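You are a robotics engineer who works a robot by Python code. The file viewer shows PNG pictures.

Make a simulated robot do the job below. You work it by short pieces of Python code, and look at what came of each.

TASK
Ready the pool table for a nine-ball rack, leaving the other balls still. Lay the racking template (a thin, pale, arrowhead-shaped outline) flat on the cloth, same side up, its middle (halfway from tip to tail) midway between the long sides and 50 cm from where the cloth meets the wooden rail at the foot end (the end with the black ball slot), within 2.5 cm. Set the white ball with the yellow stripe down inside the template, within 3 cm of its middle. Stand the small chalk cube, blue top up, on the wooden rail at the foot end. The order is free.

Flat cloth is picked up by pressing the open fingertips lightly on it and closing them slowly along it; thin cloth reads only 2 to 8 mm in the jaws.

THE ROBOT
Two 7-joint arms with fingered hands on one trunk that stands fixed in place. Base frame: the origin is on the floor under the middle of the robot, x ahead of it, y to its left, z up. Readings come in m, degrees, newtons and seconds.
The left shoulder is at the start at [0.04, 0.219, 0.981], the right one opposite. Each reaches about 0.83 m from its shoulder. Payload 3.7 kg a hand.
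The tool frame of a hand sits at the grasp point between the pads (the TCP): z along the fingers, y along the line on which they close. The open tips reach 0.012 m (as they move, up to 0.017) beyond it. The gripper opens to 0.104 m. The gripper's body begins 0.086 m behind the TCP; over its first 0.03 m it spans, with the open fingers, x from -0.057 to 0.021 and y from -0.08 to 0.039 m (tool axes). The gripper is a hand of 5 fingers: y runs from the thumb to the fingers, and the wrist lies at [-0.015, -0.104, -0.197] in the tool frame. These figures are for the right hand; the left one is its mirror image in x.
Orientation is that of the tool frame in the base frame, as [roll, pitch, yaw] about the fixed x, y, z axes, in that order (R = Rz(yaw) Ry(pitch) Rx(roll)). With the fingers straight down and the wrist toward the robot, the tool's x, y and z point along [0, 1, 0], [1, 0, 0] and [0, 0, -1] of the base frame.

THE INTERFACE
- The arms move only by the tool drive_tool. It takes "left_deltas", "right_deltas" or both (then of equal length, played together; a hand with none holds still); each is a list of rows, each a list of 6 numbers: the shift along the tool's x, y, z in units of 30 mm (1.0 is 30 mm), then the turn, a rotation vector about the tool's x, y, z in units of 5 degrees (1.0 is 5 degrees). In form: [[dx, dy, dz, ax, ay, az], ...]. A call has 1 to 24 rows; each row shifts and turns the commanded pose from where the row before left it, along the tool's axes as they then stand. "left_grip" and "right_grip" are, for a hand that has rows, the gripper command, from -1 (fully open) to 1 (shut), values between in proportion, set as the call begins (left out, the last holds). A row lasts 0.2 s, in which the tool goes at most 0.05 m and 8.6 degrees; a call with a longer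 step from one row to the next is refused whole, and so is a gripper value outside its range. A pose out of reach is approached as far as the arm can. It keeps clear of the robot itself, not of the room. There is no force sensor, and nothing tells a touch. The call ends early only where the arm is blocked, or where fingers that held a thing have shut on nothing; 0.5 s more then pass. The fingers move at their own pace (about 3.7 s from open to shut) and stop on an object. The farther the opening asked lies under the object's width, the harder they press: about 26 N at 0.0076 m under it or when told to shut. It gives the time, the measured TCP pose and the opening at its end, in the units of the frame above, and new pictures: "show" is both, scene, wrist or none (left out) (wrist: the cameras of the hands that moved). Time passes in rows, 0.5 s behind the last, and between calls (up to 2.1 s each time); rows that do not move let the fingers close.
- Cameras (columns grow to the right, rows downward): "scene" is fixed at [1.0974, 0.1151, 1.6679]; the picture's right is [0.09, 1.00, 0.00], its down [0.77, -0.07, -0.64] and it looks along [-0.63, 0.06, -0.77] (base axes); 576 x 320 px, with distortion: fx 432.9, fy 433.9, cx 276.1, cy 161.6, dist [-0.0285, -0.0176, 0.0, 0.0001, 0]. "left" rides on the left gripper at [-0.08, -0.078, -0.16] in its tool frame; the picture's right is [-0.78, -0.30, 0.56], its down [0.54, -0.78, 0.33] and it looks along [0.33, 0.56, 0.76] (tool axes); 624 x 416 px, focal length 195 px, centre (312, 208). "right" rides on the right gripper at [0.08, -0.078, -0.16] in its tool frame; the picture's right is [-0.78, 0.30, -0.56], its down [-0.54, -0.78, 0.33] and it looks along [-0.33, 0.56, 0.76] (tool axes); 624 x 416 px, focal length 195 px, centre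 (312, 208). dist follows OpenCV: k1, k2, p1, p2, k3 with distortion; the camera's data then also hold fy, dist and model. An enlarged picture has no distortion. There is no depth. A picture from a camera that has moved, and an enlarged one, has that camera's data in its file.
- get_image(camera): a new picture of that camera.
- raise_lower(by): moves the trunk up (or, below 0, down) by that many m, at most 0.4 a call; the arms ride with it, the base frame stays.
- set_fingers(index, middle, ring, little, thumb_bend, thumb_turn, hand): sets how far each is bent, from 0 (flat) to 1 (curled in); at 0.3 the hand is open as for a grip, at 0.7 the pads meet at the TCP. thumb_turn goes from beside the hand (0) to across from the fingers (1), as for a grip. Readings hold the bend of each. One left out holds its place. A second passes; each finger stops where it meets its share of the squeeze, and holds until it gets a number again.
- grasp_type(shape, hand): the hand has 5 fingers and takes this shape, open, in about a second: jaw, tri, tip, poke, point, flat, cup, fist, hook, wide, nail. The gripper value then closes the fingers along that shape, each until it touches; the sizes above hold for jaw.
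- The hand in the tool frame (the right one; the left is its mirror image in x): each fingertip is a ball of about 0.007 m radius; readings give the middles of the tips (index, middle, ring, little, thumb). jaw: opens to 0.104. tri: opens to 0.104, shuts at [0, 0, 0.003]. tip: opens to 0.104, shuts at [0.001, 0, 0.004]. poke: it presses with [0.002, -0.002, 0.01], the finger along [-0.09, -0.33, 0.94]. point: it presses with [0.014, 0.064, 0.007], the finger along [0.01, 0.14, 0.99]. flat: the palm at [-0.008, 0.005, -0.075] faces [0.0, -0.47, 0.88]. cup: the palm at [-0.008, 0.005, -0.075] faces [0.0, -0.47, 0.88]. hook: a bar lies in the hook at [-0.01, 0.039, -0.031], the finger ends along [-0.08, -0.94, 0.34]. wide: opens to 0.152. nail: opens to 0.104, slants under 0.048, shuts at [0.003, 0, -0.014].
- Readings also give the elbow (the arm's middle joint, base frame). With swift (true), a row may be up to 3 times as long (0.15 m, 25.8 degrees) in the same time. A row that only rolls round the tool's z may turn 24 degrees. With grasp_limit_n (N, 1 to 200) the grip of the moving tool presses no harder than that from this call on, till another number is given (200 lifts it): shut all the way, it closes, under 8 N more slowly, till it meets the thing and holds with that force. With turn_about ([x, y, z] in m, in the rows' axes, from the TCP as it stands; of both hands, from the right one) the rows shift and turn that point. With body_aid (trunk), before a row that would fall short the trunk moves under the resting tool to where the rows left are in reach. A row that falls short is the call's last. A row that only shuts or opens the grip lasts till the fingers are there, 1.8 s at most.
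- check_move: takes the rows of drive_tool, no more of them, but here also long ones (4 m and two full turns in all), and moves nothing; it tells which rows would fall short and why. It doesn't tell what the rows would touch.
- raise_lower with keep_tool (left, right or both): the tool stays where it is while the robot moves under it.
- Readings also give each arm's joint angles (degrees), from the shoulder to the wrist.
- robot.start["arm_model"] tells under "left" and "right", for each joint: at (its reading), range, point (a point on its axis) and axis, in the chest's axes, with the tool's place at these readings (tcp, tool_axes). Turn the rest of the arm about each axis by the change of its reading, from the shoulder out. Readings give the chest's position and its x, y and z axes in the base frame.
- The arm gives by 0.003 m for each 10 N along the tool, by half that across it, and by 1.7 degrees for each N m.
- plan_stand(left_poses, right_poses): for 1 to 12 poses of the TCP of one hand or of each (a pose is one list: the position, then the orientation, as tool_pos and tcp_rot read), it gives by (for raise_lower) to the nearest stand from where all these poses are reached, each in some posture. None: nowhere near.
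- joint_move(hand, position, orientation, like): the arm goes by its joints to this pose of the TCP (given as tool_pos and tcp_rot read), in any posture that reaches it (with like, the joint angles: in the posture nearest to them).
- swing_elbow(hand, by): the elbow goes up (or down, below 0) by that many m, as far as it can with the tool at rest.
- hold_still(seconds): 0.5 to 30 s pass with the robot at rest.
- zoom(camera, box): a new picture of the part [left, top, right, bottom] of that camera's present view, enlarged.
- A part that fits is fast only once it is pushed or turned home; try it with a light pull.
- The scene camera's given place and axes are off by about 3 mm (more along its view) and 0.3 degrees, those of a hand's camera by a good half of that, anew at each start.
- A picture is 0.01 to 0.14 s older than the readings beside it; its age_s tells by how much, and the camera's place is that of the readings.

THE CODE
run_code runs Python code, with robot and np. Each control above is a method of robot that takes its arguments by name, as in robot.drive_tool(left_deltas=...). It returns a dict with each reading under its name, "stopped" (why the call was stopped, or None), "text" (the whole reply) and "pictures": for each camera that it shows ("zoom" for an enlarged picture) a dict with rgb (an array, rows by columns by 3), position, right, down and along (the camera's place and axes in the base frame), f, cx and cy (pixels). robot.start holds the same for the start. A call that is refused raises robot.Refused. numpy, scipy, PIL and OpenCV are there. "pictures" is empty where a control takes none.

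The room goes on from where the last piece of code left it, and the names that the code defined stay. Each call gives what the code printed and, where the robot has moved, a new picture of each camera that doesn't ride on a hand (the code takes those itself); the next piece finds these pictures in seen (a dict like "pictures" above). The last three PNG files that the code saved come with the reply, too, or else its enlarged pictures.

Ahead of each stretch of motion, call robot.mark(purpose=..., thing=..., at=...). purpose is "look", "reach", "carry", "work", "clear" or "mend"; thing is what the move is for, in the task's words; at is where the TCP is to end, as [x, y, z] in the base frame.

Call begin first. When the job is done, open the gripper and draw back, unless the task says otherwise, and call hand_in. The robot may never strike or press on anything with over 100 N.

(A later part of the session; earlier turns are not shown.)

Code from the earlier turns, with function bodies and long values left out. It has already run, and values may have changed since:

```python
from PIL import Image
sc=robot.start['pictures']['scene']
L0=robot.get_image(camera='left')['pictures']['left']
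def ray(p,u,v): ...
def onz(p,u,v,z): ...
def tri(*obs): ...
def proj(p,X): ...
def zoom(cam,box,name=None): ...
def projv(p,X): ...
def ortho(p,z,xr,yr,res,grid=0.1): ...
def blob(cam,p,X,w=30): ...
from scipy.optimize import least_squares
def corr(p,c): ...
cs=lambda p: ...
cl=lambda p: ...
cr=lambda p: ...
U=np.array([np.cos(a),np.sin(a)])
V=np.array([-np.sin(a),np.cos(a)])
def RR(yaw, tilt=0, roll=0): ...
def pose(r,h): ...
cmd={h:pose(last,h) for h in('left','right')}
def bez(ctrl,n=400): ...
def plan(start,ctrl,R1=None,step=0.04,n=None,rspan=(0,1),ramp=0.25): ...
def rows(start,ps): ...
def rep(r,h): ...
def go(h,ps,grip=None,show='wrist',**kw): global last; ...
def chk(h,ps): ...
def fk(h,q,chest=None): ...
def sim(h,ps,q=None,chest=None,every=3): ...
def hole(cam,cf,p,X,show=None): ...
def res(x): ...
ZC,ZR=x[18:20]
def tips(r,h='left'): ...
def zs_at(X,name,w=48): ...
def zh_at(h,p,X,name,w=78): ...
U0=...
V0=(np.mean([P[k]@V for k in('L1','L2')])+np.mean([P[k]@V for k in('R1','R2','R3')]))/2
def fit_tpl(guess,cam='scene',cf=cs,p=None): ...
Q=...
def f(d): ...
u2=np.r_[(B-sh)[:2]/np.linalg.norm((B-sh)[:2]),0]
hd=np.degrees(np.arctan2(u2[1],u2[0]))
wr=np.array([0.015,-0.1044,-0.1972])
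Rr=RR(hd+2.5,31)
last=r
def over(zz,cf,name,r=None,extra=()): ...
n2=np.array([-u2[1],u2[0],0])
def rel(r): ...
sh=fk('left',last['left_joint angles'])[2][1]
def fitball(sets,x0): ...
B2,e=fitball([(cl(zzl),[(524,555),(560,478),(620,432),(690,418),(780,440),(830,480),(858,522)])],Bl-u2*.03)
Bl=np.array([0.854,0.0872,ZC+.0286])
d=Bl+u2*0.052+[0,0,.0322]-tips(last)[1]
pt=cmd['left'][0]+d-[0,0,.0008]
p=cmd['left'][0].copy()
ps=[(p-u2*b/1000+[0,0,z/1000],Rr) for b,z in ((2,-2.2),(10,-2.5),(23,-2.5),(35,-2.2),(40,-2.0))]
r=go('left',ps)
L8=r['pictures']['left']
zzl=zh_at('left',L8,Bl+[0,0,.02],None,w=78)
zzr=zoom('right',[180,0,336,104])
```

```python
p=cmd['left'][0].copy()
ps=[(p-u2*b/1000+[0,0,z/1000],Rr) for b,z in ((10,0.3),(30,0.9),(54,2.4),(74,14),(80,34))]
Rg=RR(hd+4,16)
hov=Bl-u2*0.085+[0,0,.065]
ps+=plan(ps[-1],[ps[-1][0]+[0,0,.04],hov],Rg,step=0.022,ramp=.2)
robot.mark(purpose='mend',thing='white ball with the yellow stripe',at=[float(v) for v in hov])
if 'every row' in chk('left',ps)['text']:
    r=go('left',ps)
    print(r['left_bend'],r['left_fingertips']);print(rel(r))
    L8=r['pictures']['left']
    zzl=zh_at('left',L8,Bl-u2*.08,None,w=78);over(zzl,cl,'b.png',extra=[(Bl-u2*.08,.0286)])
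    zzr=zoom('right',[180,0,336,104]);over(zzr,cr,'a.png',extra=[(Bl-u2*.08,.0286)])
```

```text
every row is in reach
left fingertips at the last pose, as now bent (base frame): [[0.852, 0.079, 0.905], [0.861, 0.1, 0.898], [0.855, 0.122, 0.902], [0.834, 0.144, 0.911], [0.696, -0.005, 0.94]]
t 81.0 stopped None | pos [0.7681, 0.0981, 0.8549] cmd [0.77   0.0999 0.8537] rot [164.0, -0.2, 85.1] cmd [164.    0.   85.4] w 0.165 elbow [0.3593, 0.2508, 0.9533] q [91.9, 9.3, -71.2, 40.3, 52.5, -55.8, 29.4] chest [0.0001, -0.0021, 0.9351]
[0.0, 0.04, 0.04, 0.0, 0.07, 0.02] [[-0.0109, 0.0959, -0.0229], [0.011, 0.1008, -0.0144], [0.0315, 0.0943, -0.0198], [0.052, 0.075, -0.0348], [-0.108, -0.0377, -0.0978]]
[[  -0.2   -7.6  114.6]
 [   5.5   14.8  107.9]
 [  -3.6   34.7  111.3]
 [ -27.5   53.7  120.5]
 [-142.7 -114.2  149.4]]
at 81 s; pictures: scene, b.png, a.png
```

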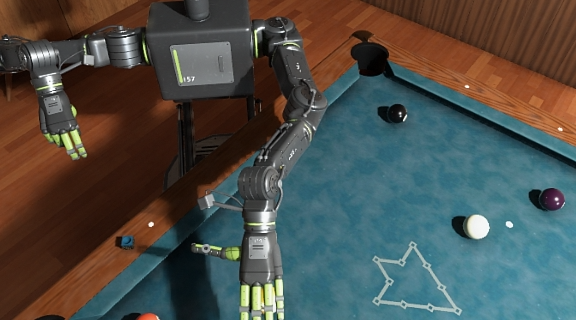

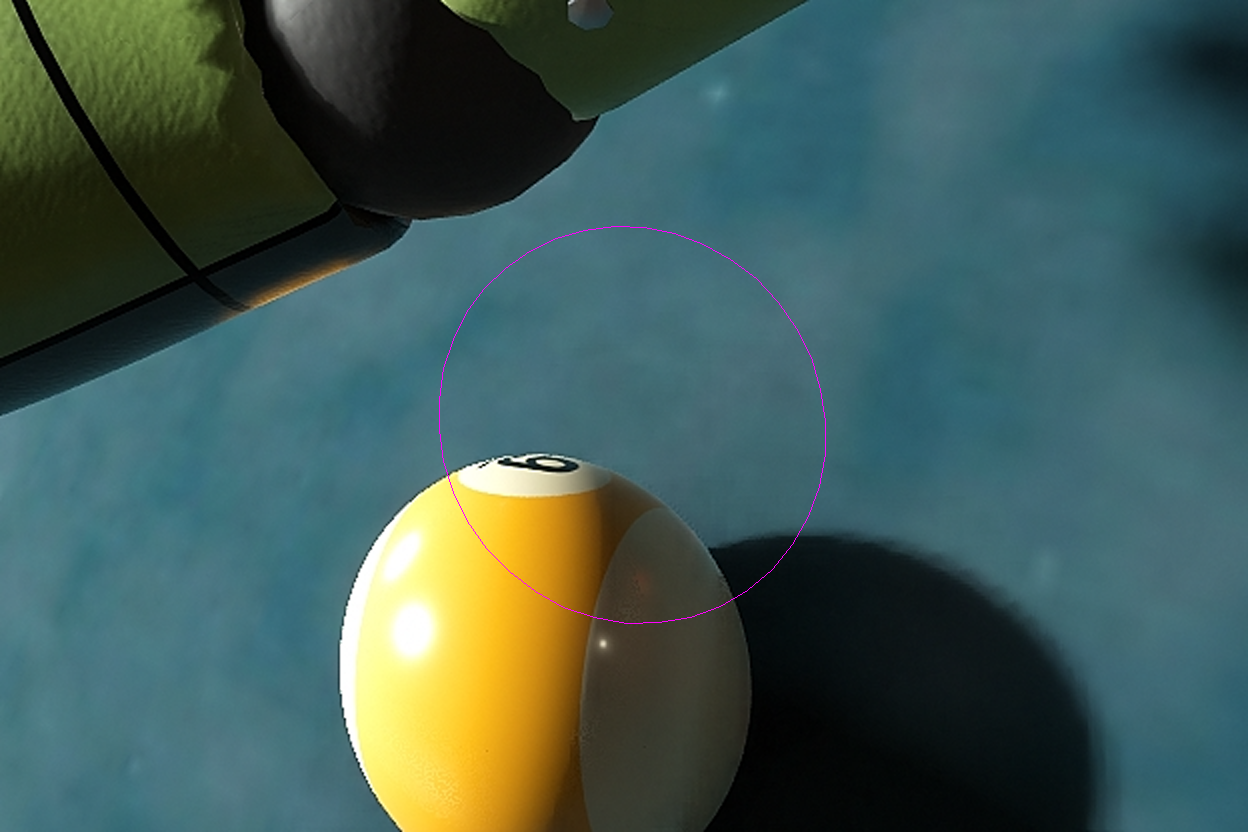

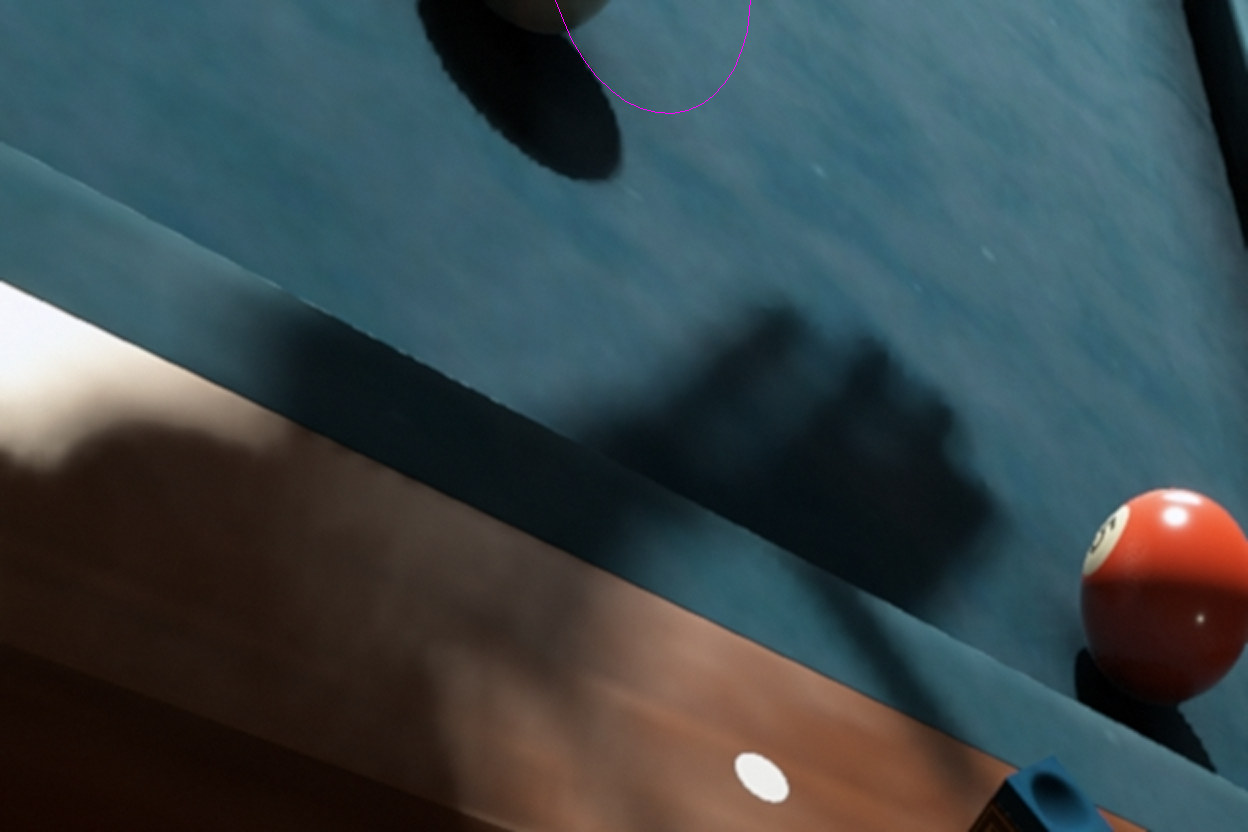

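```python
B3,e=fitball([(cl(zzl),[(341,660),(362,560),(420,492),(535,453),(640,487),(710,550),(750,690),(710,828),(400,828)])],Bl-u2*.12);print(B3,e)
L8=robot.get_image(camera='left')['pictures']['left']
zzl=zh_at('left',L8,B3,None,w=78);over(zzl,cl,'a.png',extra=[(B3,.0286)])
Bl=B3
robot.mark(purpose='mend',thing='white ball with the yellow stripe',at=[float(v) for v in Bl])
r=robot.grasp_type(shape='tri',hand='left');print(r['left_bend'])
Rg=RR(-2,14)
hov=Bl+Rg.apply([0,0,-.055])+[.002,.002,0]
r=go('left',plan(cmd['left'],[hov],Rg,n=8),grip=-0.8,grasp_limit_n=8)
print(r['left_bend'],r['left_fingertips']);print(rel(r))
L8=r['pictures']['left']
zzl=zh_at('left',L8,Bl,None,w=104);over(zzl,cl,'b.png',extra=[(Bl,.0286)])
```

```text
[0.74862723 0.12509471 0.78871436] 0.0004846141306412456
[0.31, 0.3, 0.94, 0.96, 0.3, 0.97]
t 83.8 stopped None | pos [0.7348, 0.1245, 0.8442] cmd [0.7373 0.1276 0.8421] rot [165.5, -0.2, 87.9] cmd [166.   0.  88.] w 0.0953 elbow [0.3475, 0.3061, 0.9454] q [90.7, 19.0, -74.5, 57.4, 51.1, -61.7, 39.6] chest [0.0008, -0.0007, 0.9345]
[0.34, 0.34, 0.95, 0.96, 0.33, 0.97] [[-0.0081, 0.0542, 0.0042], [0.0089, 0.0541, 0.0048], [0.0248, -0.0068, -0.055], [0.0372, -0.0076, -0.062], [0.0003, -0.0548, 0.003]]
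[[ 40.5  -4.7  65. ]
 [ 38.6  12.2  64.4]
 [-36.6  19.5 107.1]
 [-40.5  31.5 113.7]
 [-65.6  -8.2  38.9]]
at 84 s; pictures: scene, a.png, b.png
```

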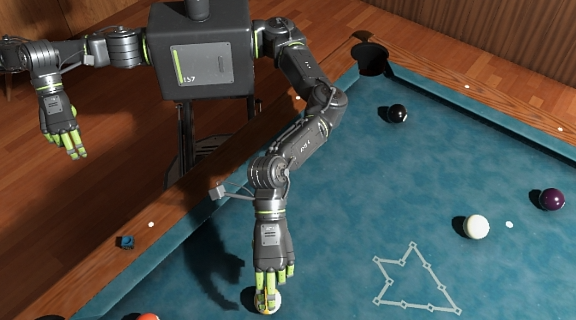

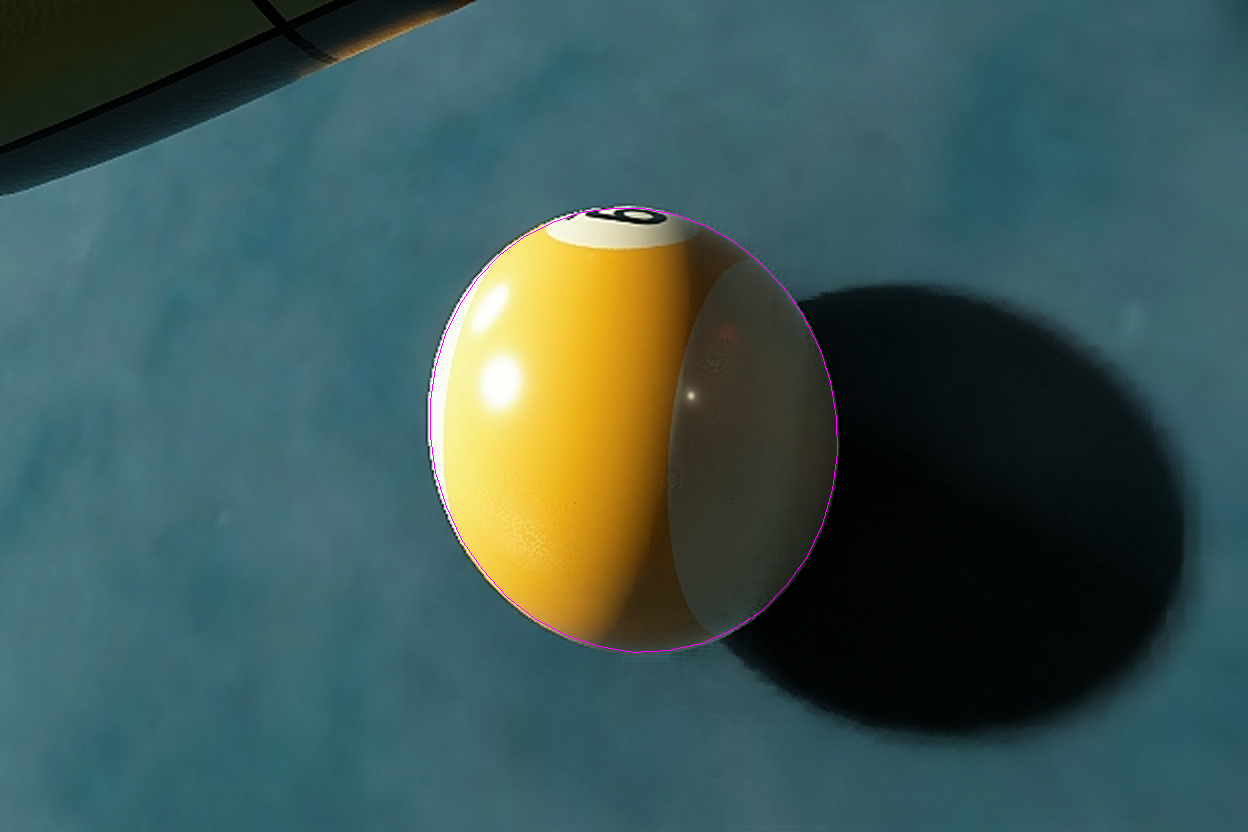

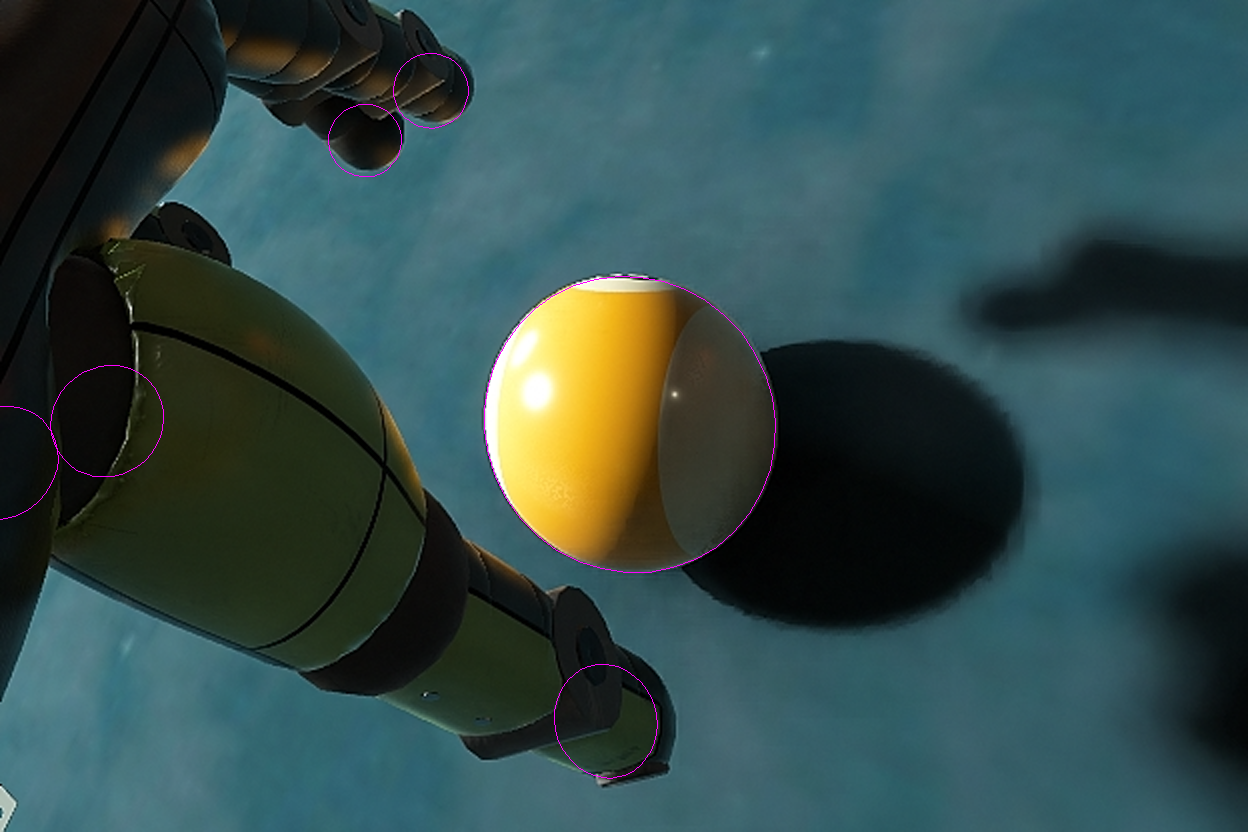

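```python
p,R=pose(last,'left');d=Bl-(p+R.apply([0.0006,0,0.0005]))
r=go('left',plan(cmd['left'],[cmd['left'][0]+d],step=0.016,ramp=.35),grip=-0.45)
p,R=pose(r,'left');o=R.inv().apply(Bl-p);print(o)
zg=zoom('left',[210,180,390,300]);over(zg,cl,'a.png',extra=[(Bl,.0286)])
if abs(o[0]-.0006)<.002 and abs(o[2])<.003 and abs(o[1])<.003:
    r=go('left',[cmd['left']]*4,grip=1,grasp_limit_n=6)
    print(r['left_bend'],r['left_fingertips'])
    zg=zoom('left',[210,180,390,300]);over(zg,cl,'b.png',extra=[(Bl,.0286)])
```

```text
t 85.5 stopped None | pos [0.7485, 0.1241, 0.7903] cmd [0.751  0.1276 0.7871] rot [165.6, -0.1, 87.9] cmd [166.   0.  88.] w 0.0773 elbow [0.3467, 0.2971, 0.918] q [85.7, 17.3, -75.0, 53.3, 48.1, -55.8, 39.7] chest [0.0009, -0.0008, 0.9345]
[ 0.00099594 -0.00030692  0.00156007]
t 88.2 stopped stopped in row 4 (left hand): the held thing left the tool; the commanded pose is now the measured one | pos [0.7486, 0.1245, 0.7905] cmd [0.751  0.1276 0.7871] rot [165.6, -0.1, 87.9] cmd [166.   0.  88.] w 0.0287 elbow [0.3467, 0.2971, 0.918] q [85.7, 17.3, -75.0, 53.3, 48.1, -55.9, 39.7] chest [0.0009, -0.0008, 0.9345]
time: 88.2
left_tool_pos: [0.7486, 0.1245, 0.7905]
left_tcp_rot: [165.6, -0.1, 87.9]
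left_grip_width: 0.0287
left_shape: tri
left_bend: [0.61, 0.61, 0.95, 0.97, 0.57, 1.0]
left_fingertips: [[-0.0081, 0.0185, 0.0041], [0.0084, 0.0186, 0.0042], [0.025, -0.0068, -0.0561], [0.0356, -0.0078, -0.0624], [-0.0002, -0.0244, 0.0032]]
left_joint angles: [85.7, 17.3, -75.0, 53.3, 48.1, -55.9, 39.7]
left_elbow: [0.3467, 0.2971, 0.918]
right_tool_pos: [0.3409, -0.3119, 0.8747]
right_tcp_rot: [179.8, -0.2, 105.1]
right_grip_width: 0.0623
right_shape: tri
right_bend: [0.46, 0.46, 0.95, 0.96, 0.46, 0.99]
right_fingertips: [[0.0086, 0.0387, 0.0039], [-0.0075, 0.0382, 0.0042], [-0.0247, -0.0072, -0.0557], [-0.0365, -0.0083, -0.0621], [0.0, -0.0392, 0.0036]]
right_joint angles: [111.0, 90.7, -76.9, 133.4, -84.6, 82.1, -149.9]
right_elbow: [0.0512, -0.5349, 0.9459]
left joints allow a turn about the tool's z of: [40.0, -50.0]
trunk travel left (down, up): [-0.172, 0.299]
chest position: [0.0009, -0.0008, 0.9345]
chest axes: [[1.0, 0.0, -0.0011], [0.0, 1.0, 0.0013], [0.0011, -0.0013, 1.0]]
stopped in row 4 (left hand): the held thing left the tool; the commanded pose is now the measured one
[0.61, 0.61, 0.95, 0.97, 0.57, 1.0] [[-0.0081, 0.0185, 0.0041], [0.0084, 0.0186, 0.0042], [0.025, -0.0068, -0.0561], [0.0356, -0.0078, -0.0624], [-0.0002, -0.0244, 0.0032]]
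at 88 s; pictures: scene, a.png, b.png
```

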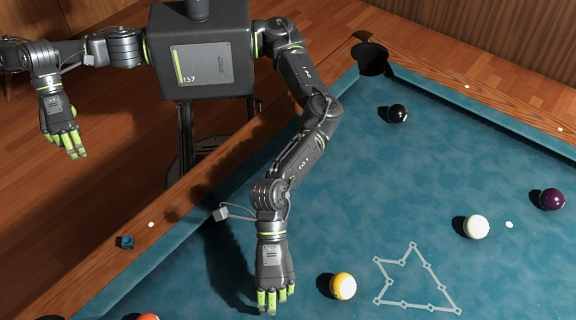

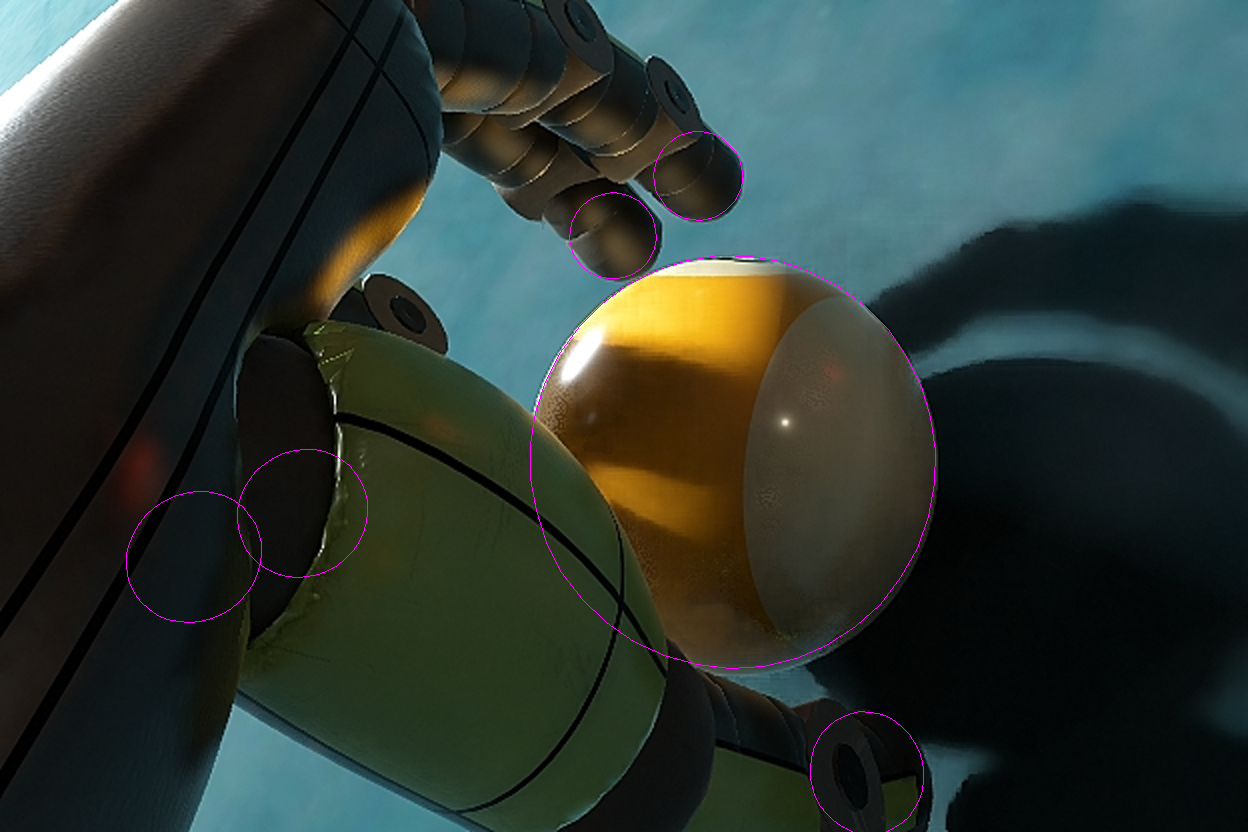

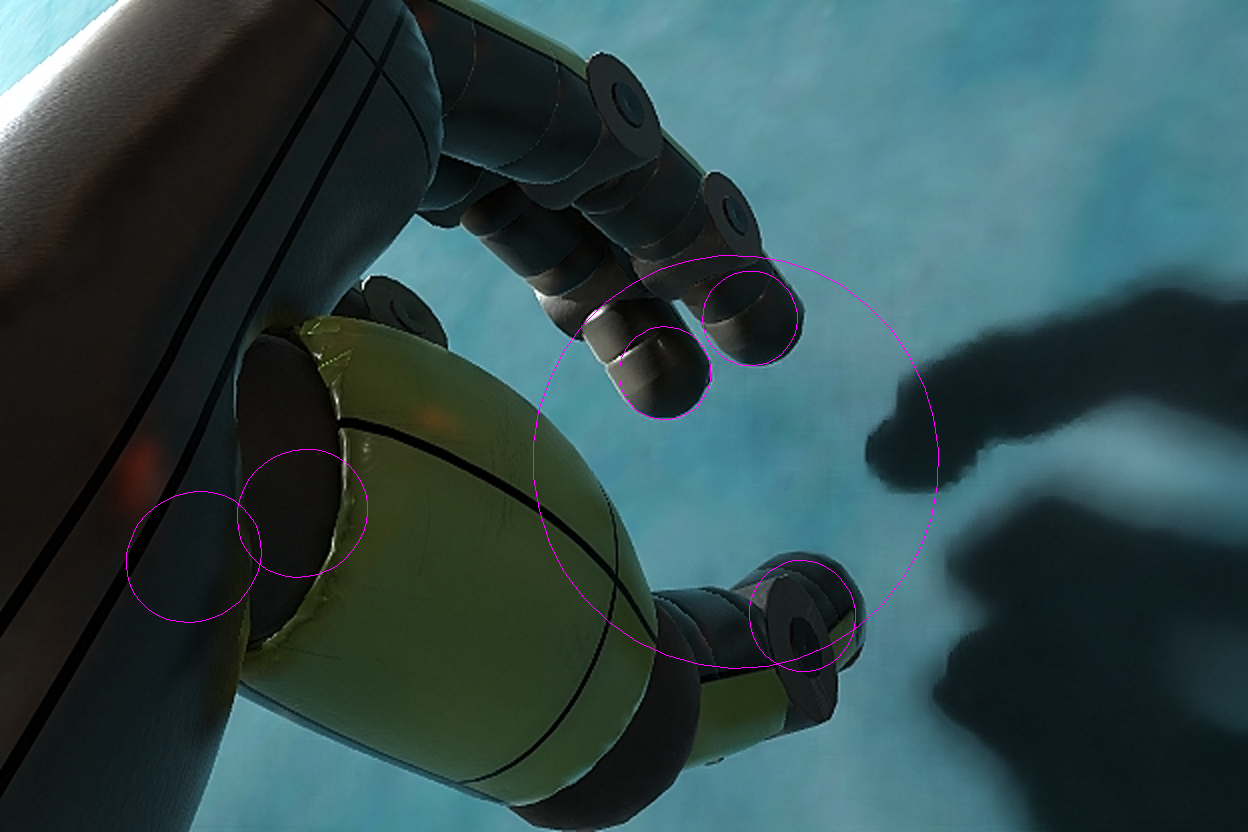

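```python
cmd['left']=pose(last,'left')
S8=robot.get_image(camera='scene')['pictures']['scene'];Image.fromarray(S8['rgb']).resize((1728,960),Image.LANCZOS).save('c.png')
z2=zoom('scene',[300,224,472,320],'a.png')
```

```text
at 90 s; pictures: c.png, a.png
```

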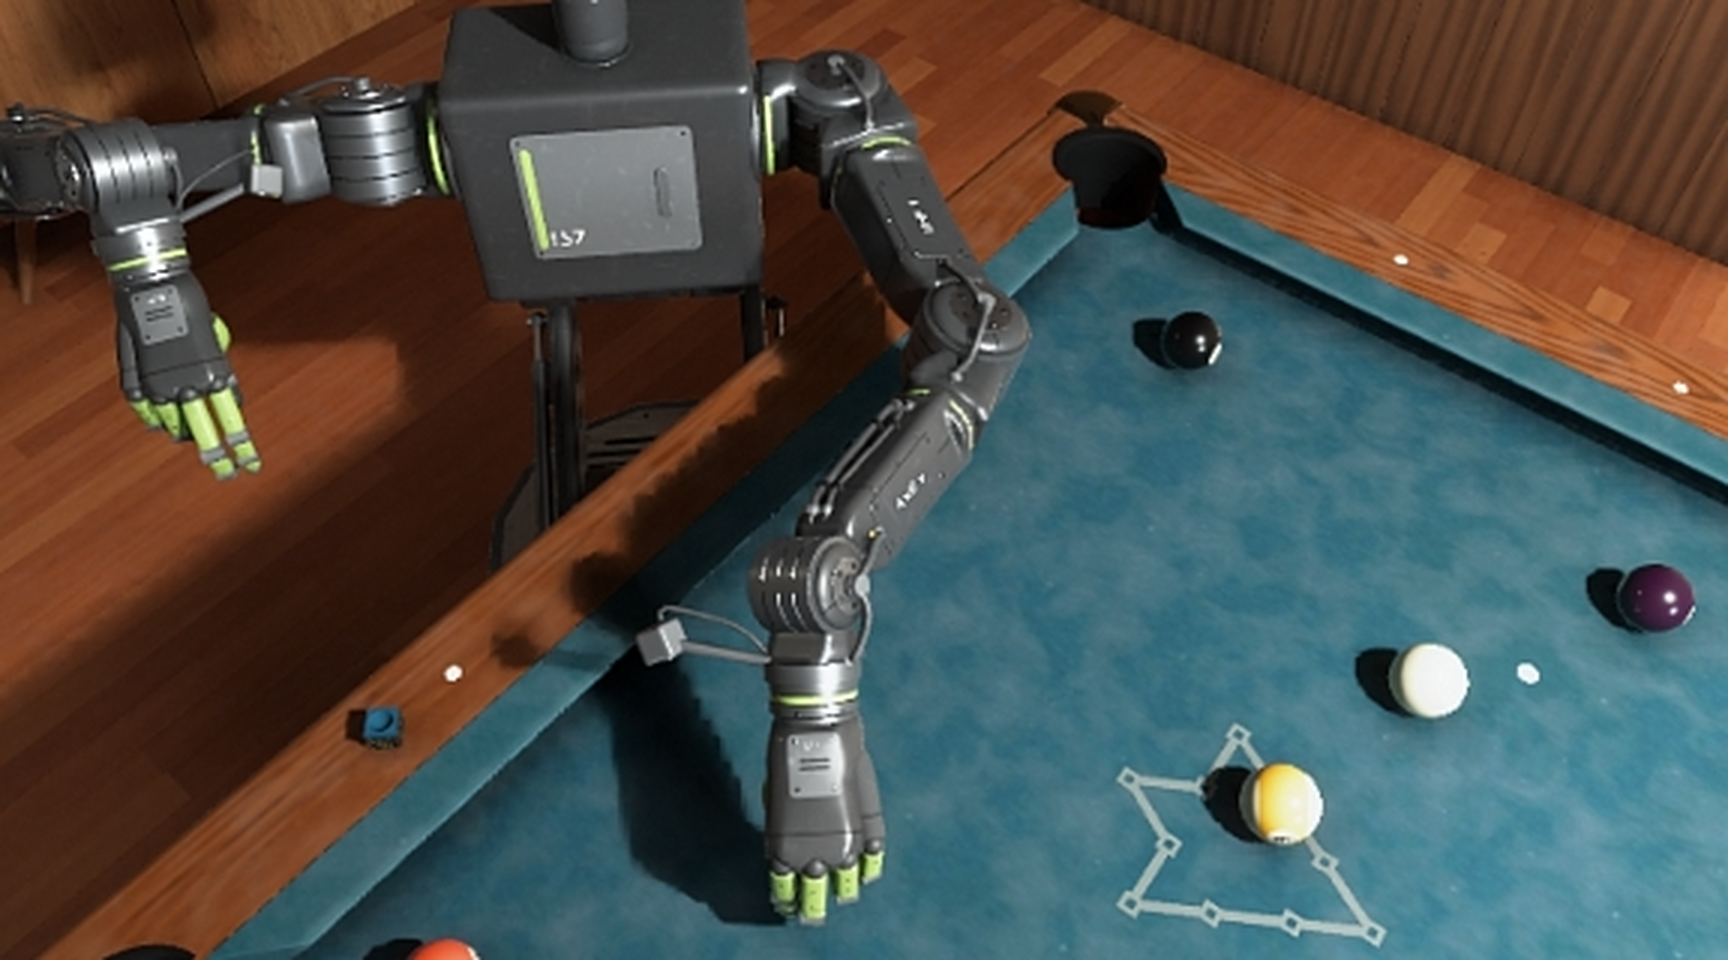

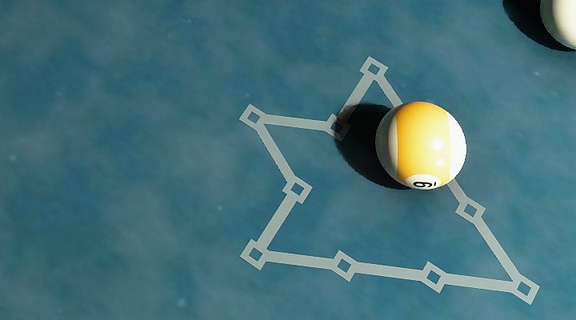

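```python
print(onz(cs(z2),420.5,145.5,ZC+.0286))
last=robot.hold_still(seconds=0.5)
z2=zoom('scene',[300,224,472,320],'a.png')
Q,M=fit_tpl(Q)
B4=onz(cs(z2),420.5,145.5,ZC+.0286)
z4=zs_at(B4,None);over(z4,cs,'b.png',extra=[(B4,.0286)])
print(B4,B4[:2]-M,np.linalg.norm(B4[:2]-M),{k:(Q[k]-B4[:2]).round(3) for k in Q})
```

```text
[0.71224631 0.48040406 0.78871436]
n 8 rms mm 0.3 turn 1.9 mid [0.7351 0.4553] to go [ 0.0005 -0.0027]
[0.71224631 0.48040406 0.78871436] [-0.02282416  0.02508287] 0.03391301705931091 {'tip': array([0.09 , 0.047]), 'r1': array([ 0.077, -0.009]), 'r2': array([ 0.064, -0.064]), 'rw': array([ 0.052, -0.12 ]), 'rn': array([ 0.01 , -0.081]), 'tail': array([-0.045, -0.097]), 'ln': array([-0.032, -0.042]), 'lw': array([-0.073, -0.003]), 'l2': array([-0.019,  0.014]), 'l1': array([0.036, 0.03 ])}
at 91 s; pictures: scene, a.png, b.png
```

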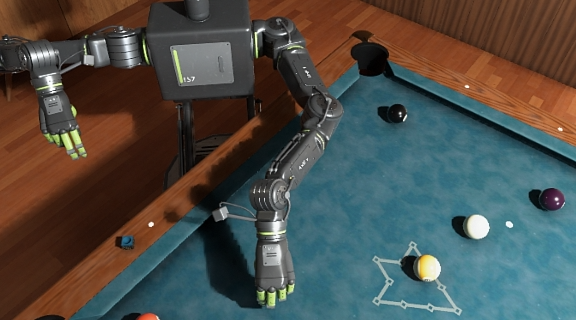

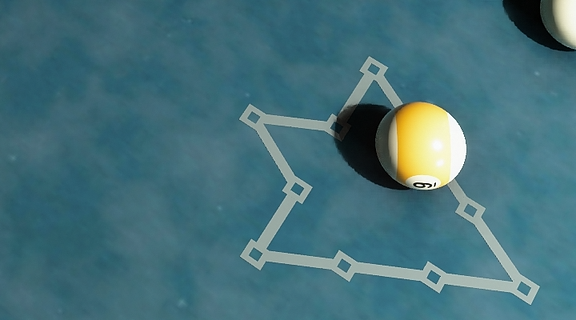

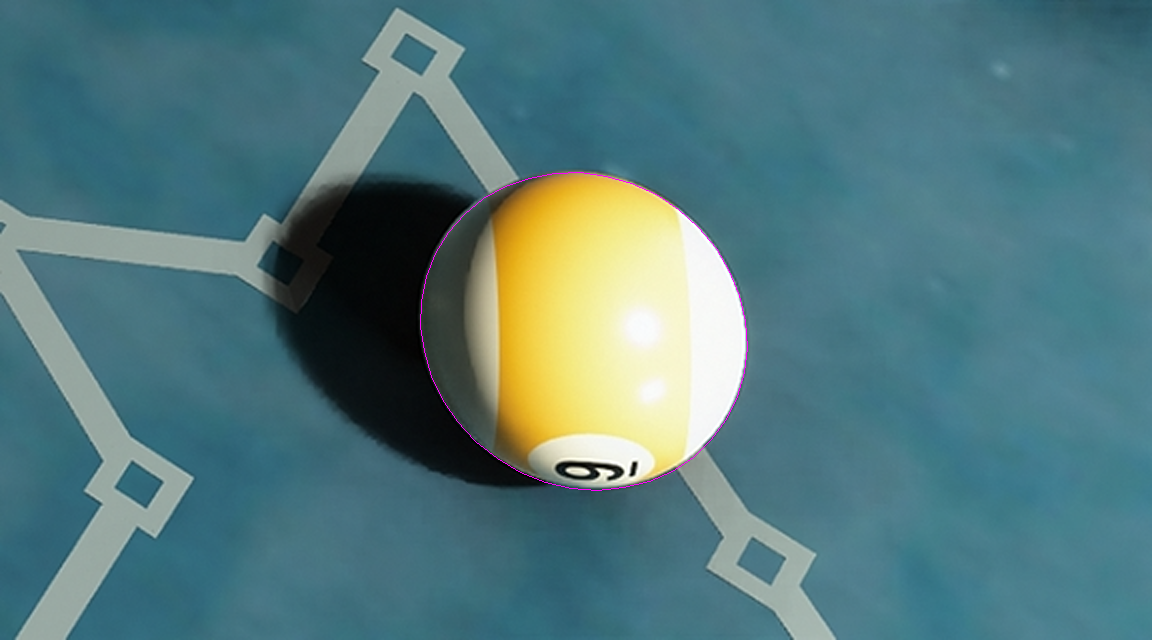

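```python
dv=np.r_[M-B4[:2],0];dist=np.linalg.norm(dv);dv/=dist
Rn=RR(15,0);fi=np.array([-0.008,0.058,0.003])
pn=B4-dv*(0.0356+0.010)+[0,0,-.002]-Rn.apply(fi)+[0,0,-.002]
robot.mark(purpose='mend',thing='white ball with the yellow stripe',at=[float(v) for v in pn])
s=cmd['left'][0]
ps=plan(cmd['left'],[s+[-.01,0,.09],s+[-.05,.08,.09],pn+[0,-.03,.10],pn+[0,0,.10],pn],Rn,step=0.036,rspan=(0.05,0.85),ramp=.3)
print(min(np.linalg.norm(p+R.apply(f)-B4) for p,R in ps for f in ([-.008,.058,.003],[.009,.058,.003],[0,.03,.003],[0,-.06,0],[.04,.03,-.04])))
if 'every row' in chk('left',ps)['text']:
    r=go('left',ps,grip=-1,grasp_limit_n=12)
    print(r['left_bend'],r['left_fingertips'])
    L8=r['pictures']['left']
    zzl=zh_at('left',L8,B4,None,w=78);over(zzl,cl,'a.png',extra=[(B4,.0286)])
    z4=zs_at(B4,None);over(z4,cs,'b.png',extra=[(B4,.0286)])
    nv=np.array([-dv[1],dv[0],0]);t=tips(r)[0]-B4;print(t@dv,t@nv,t[2])
```

```text
0.04560314427773804
every row is in reach
left fingertips at the last pose, as now bent (base frame): [[0.629, 0.5, 0.783], [0.625, 0.516, 0.783], [0.612, 0.53, 0.847], [0.609, 0.54, 0.853], [0.619, 0.506, 0.784]]
t 95.8 stopped None | pos [0.6244, 0.5082, 0.7863] cmd [0.6235 0.5068 0.7877] rot [-179.9, -0.1, 104.8] cmd [-180.    0.  105.] w 0.0966 elbow [0.2347, 0.4701, 0.9219] q [84.0, 55.6, -66.8, 57.0, 67.8, -67.5, 14.7] chest [0.0001, 0.0, 0.9343]
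[0.31, 0.3, 0.95, 0.96, 0.33, 0.97] [[-0.0093, 0.0584, 0.0033], [0.0091, 0.0589, 0.0047], [0.0249, -0.007, -0.0557], [0.037, -0.0077, -0.0624], [-0.0002, -0.0604, 0.0018]]
-0.04447305523166653 0.001238368982979359 -0.005832504652162007
at 96 s; pictures: scene, a.png, b.png
```

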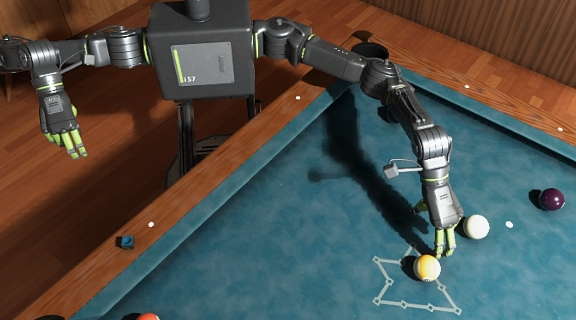

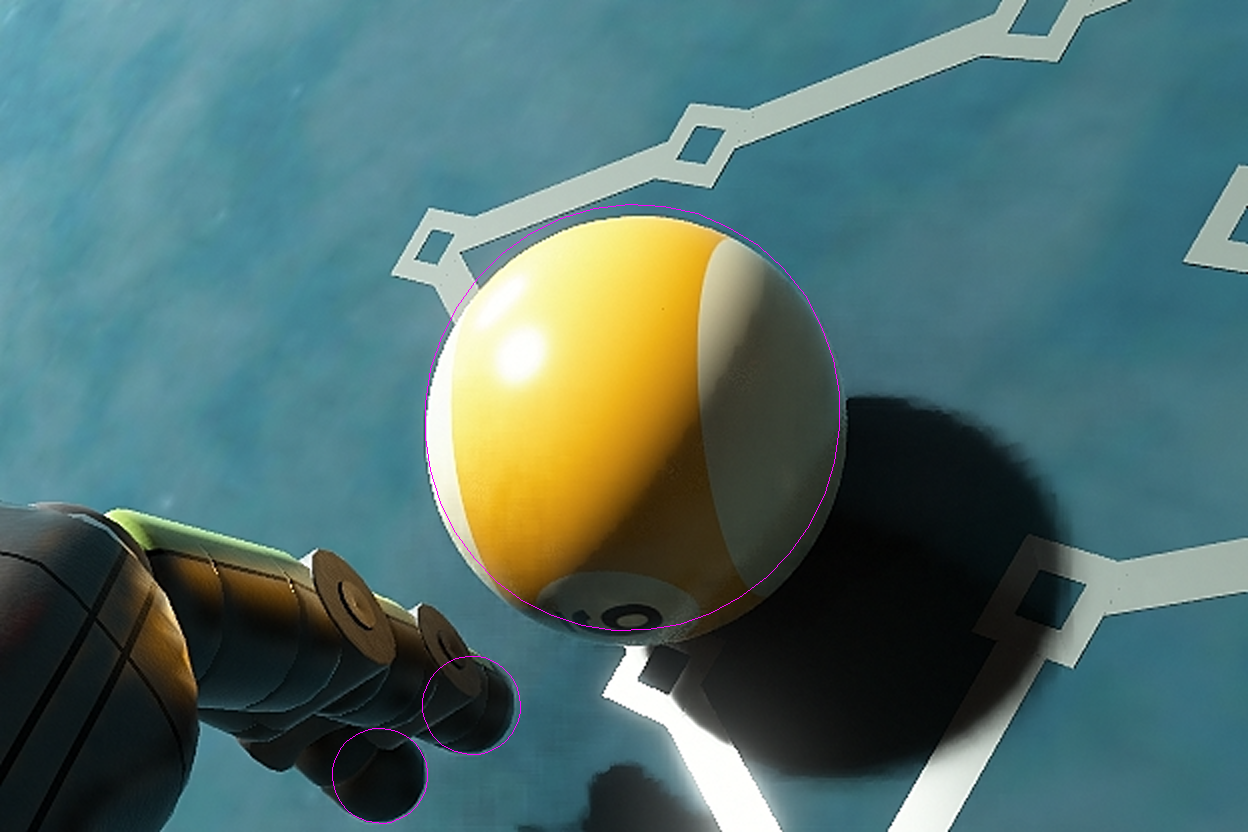

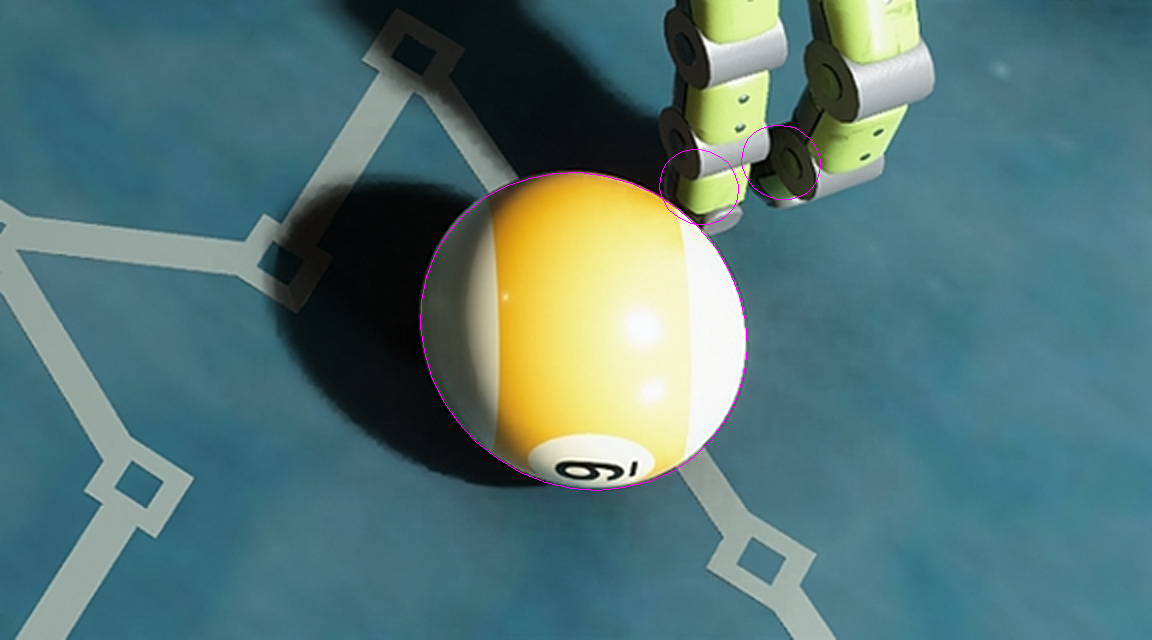

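```python
Bf,e=fitball([(cl(zzl),[(426,430),(470,300),(640,215),(780,268),(847,420),(790,580),(500,590)])],B4);print(Bf-B4,e)
t=tips(last)[0]-Bf;gap=-t@dv-0.0356;lat=t@nv;print(gap,lat)
p=cmd['left'][0].copy();c0=-nv*lat+[0,0,.003];tot=gap+dist-0.003
robot.mark(purpose='mend',thing='white ball with the yellow stripe',at=[float(v) for v in p+c0+dv*tot])
ss=np.r_[np.linspace(0,tot-.003,12)[1:],tot-.001,tot]
ps=[(p+c0*min(1,s_/.006)+dv*s_,Rn) for s_ in ss]
r=go('left',ps)
Mb=np.r_[M,ZC+.0286]
z4=zs_at(Mb,None);over(z4,cs,'b.png',extra=[(Mb,.0286)])
L8=r['pictures']['left'];zzl=zh_at('left',L8,Mb,None,w=78);over(zzl,cl,'a.png',extra=[(Mb,.0286)])
```

```text
[-0.00246684 -0.00059849  0.        ] 0.0005438386466802662
0.007655482383064953 0.0034656993081151255
t 99.4 stopped None | pos [0.6473, 0.475, 0.7897] cmd [0.6469 0.476  0.7907] rot [-179.9, -0.2, 104.8] cmd [-180.    0.  105.] w 0.0966 elbow [0.2606, 0.4541, 0.9237] q [85.2, 50.3, -67.1, 54.2, 65.3, -68.2, 17.2] chest [0.0002, -0.0001, 0.9343]
at 100 s; pictures: scene, b.png, a.png
```

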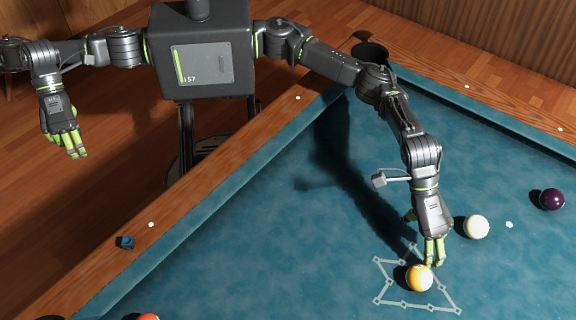

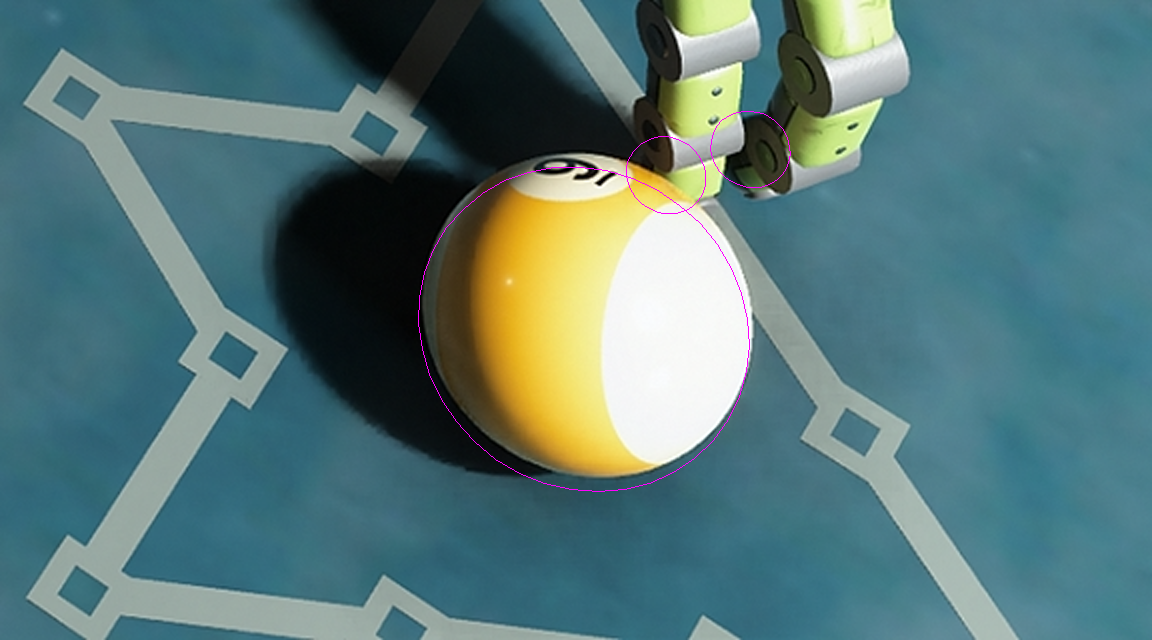

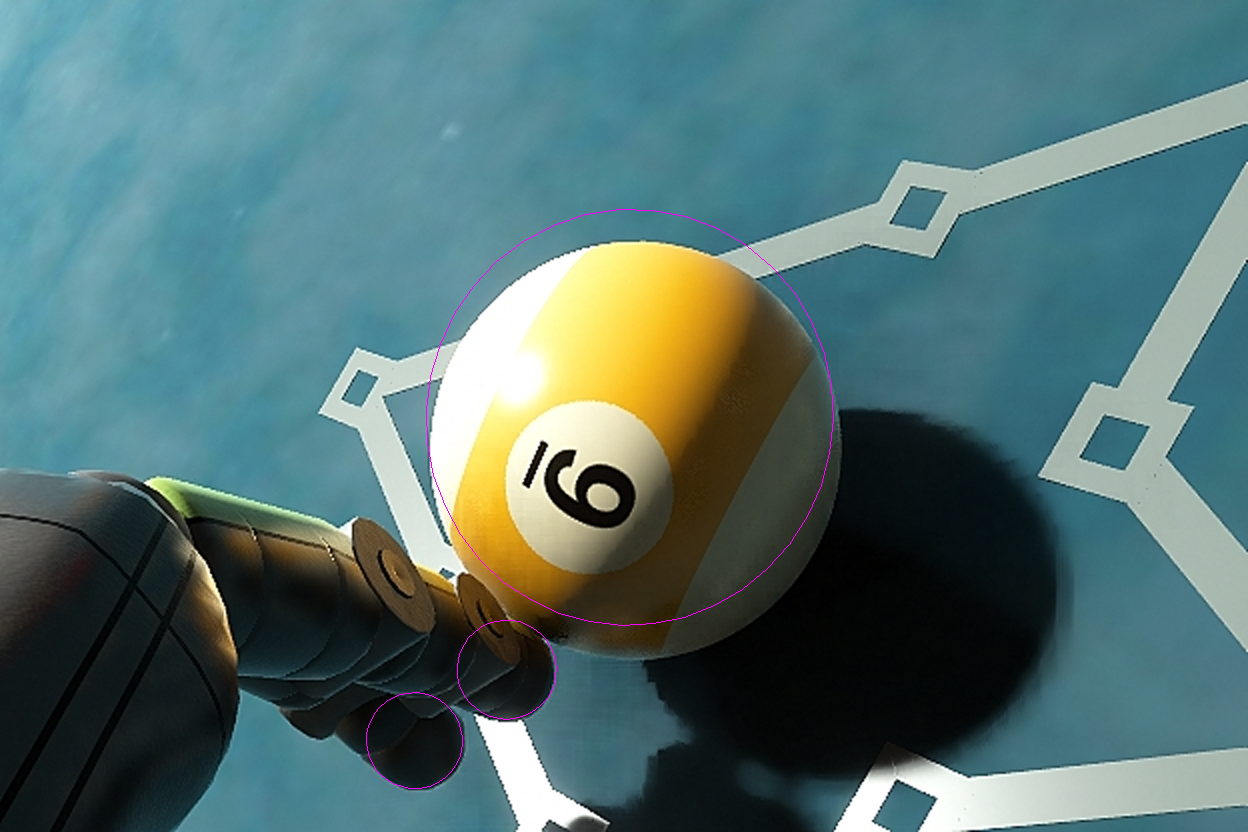

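```python
p=cmd['left'][0].copy();e=np.array([0.52,0.43,0.97])
robot.mark(purpose='clear',thing='white ball with the yellow stripe',at=[float(v) for v in e])
ps=[(p-dv*.005+[0,0,.001],Rn),(p-dv*.012+[0,0,.007],Rn)]
ps+=plan(ps[-1],[p-dv*.02+[0,0,.10],e],RR(5),step=0.036,rspan=(0.3,1),ramp=.2)
if 'every row' in chk('left',ps)['text']:
    r=go('left',ps)
    Q,M=fit_tpl(Q);print('from foot line',M@U-U0,'off centre',M@V-V0)
    z4=zs_at(Mb,None);Bf,e_=fitball([(cs(z4),[(423,305),(580,153),(753,320),(600,477)])],Mb);print(Bf[:2]-M,e_)
    over(z4,cs,'b.png',extra=[(Bf,.0286)])
    L9=r['pictures']['left']
    ex=[(onz(cl(L0),u/2,v/2,ZC+.0286),.0286) for u,v in((642,228),(568,271),(474,300),(1052,14))]
    over(L9,cl,'a.png',extra=ex)
    S9=robot.get_image(camera='scene')['pictures']['scene']
    Image.fromarray(np.vstack([sc['rgb'],S9['rgb']])).resize((1152,1280),Image.LANCZOS).save('c.png')
```

```text
every row is in reach
left fingertips at the last pose, as now bent (base frame): [[0.581, 0.426, 0.966], [0.579, 0.444, 0.965], [0.512, 0.454, 1.026], [0.51, 0.467, 1.031], [0.461, 0.425, 0.968]]
t 102.8 stopped None | pos [0.5203, 0.4301, 0.9711] cmd [0.52 0.43 0.97] rot [179.9, 0.3, 95.0] cmd [180.   0.  95.] w 0.0966 elbow [0.1968, 0.4912, 0.9796] q [101.7, 62.5, -60.6, 80.6, 74.9, -95.3, 18.4] chest [-0.0004, -0.0002, 0.9363]
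n 9 rms mm 0.3 turn 1.9 mid [0.735  0.4554] to go [ 0.0005 -0.0028]
from foot line 0.5016158525762046 off centre 0.002330141560643706
[-0.00243569  0.00160195] 2.7426638068817066e-05
at 105 s; pictures: scene, b.png, a.png, c.png
```

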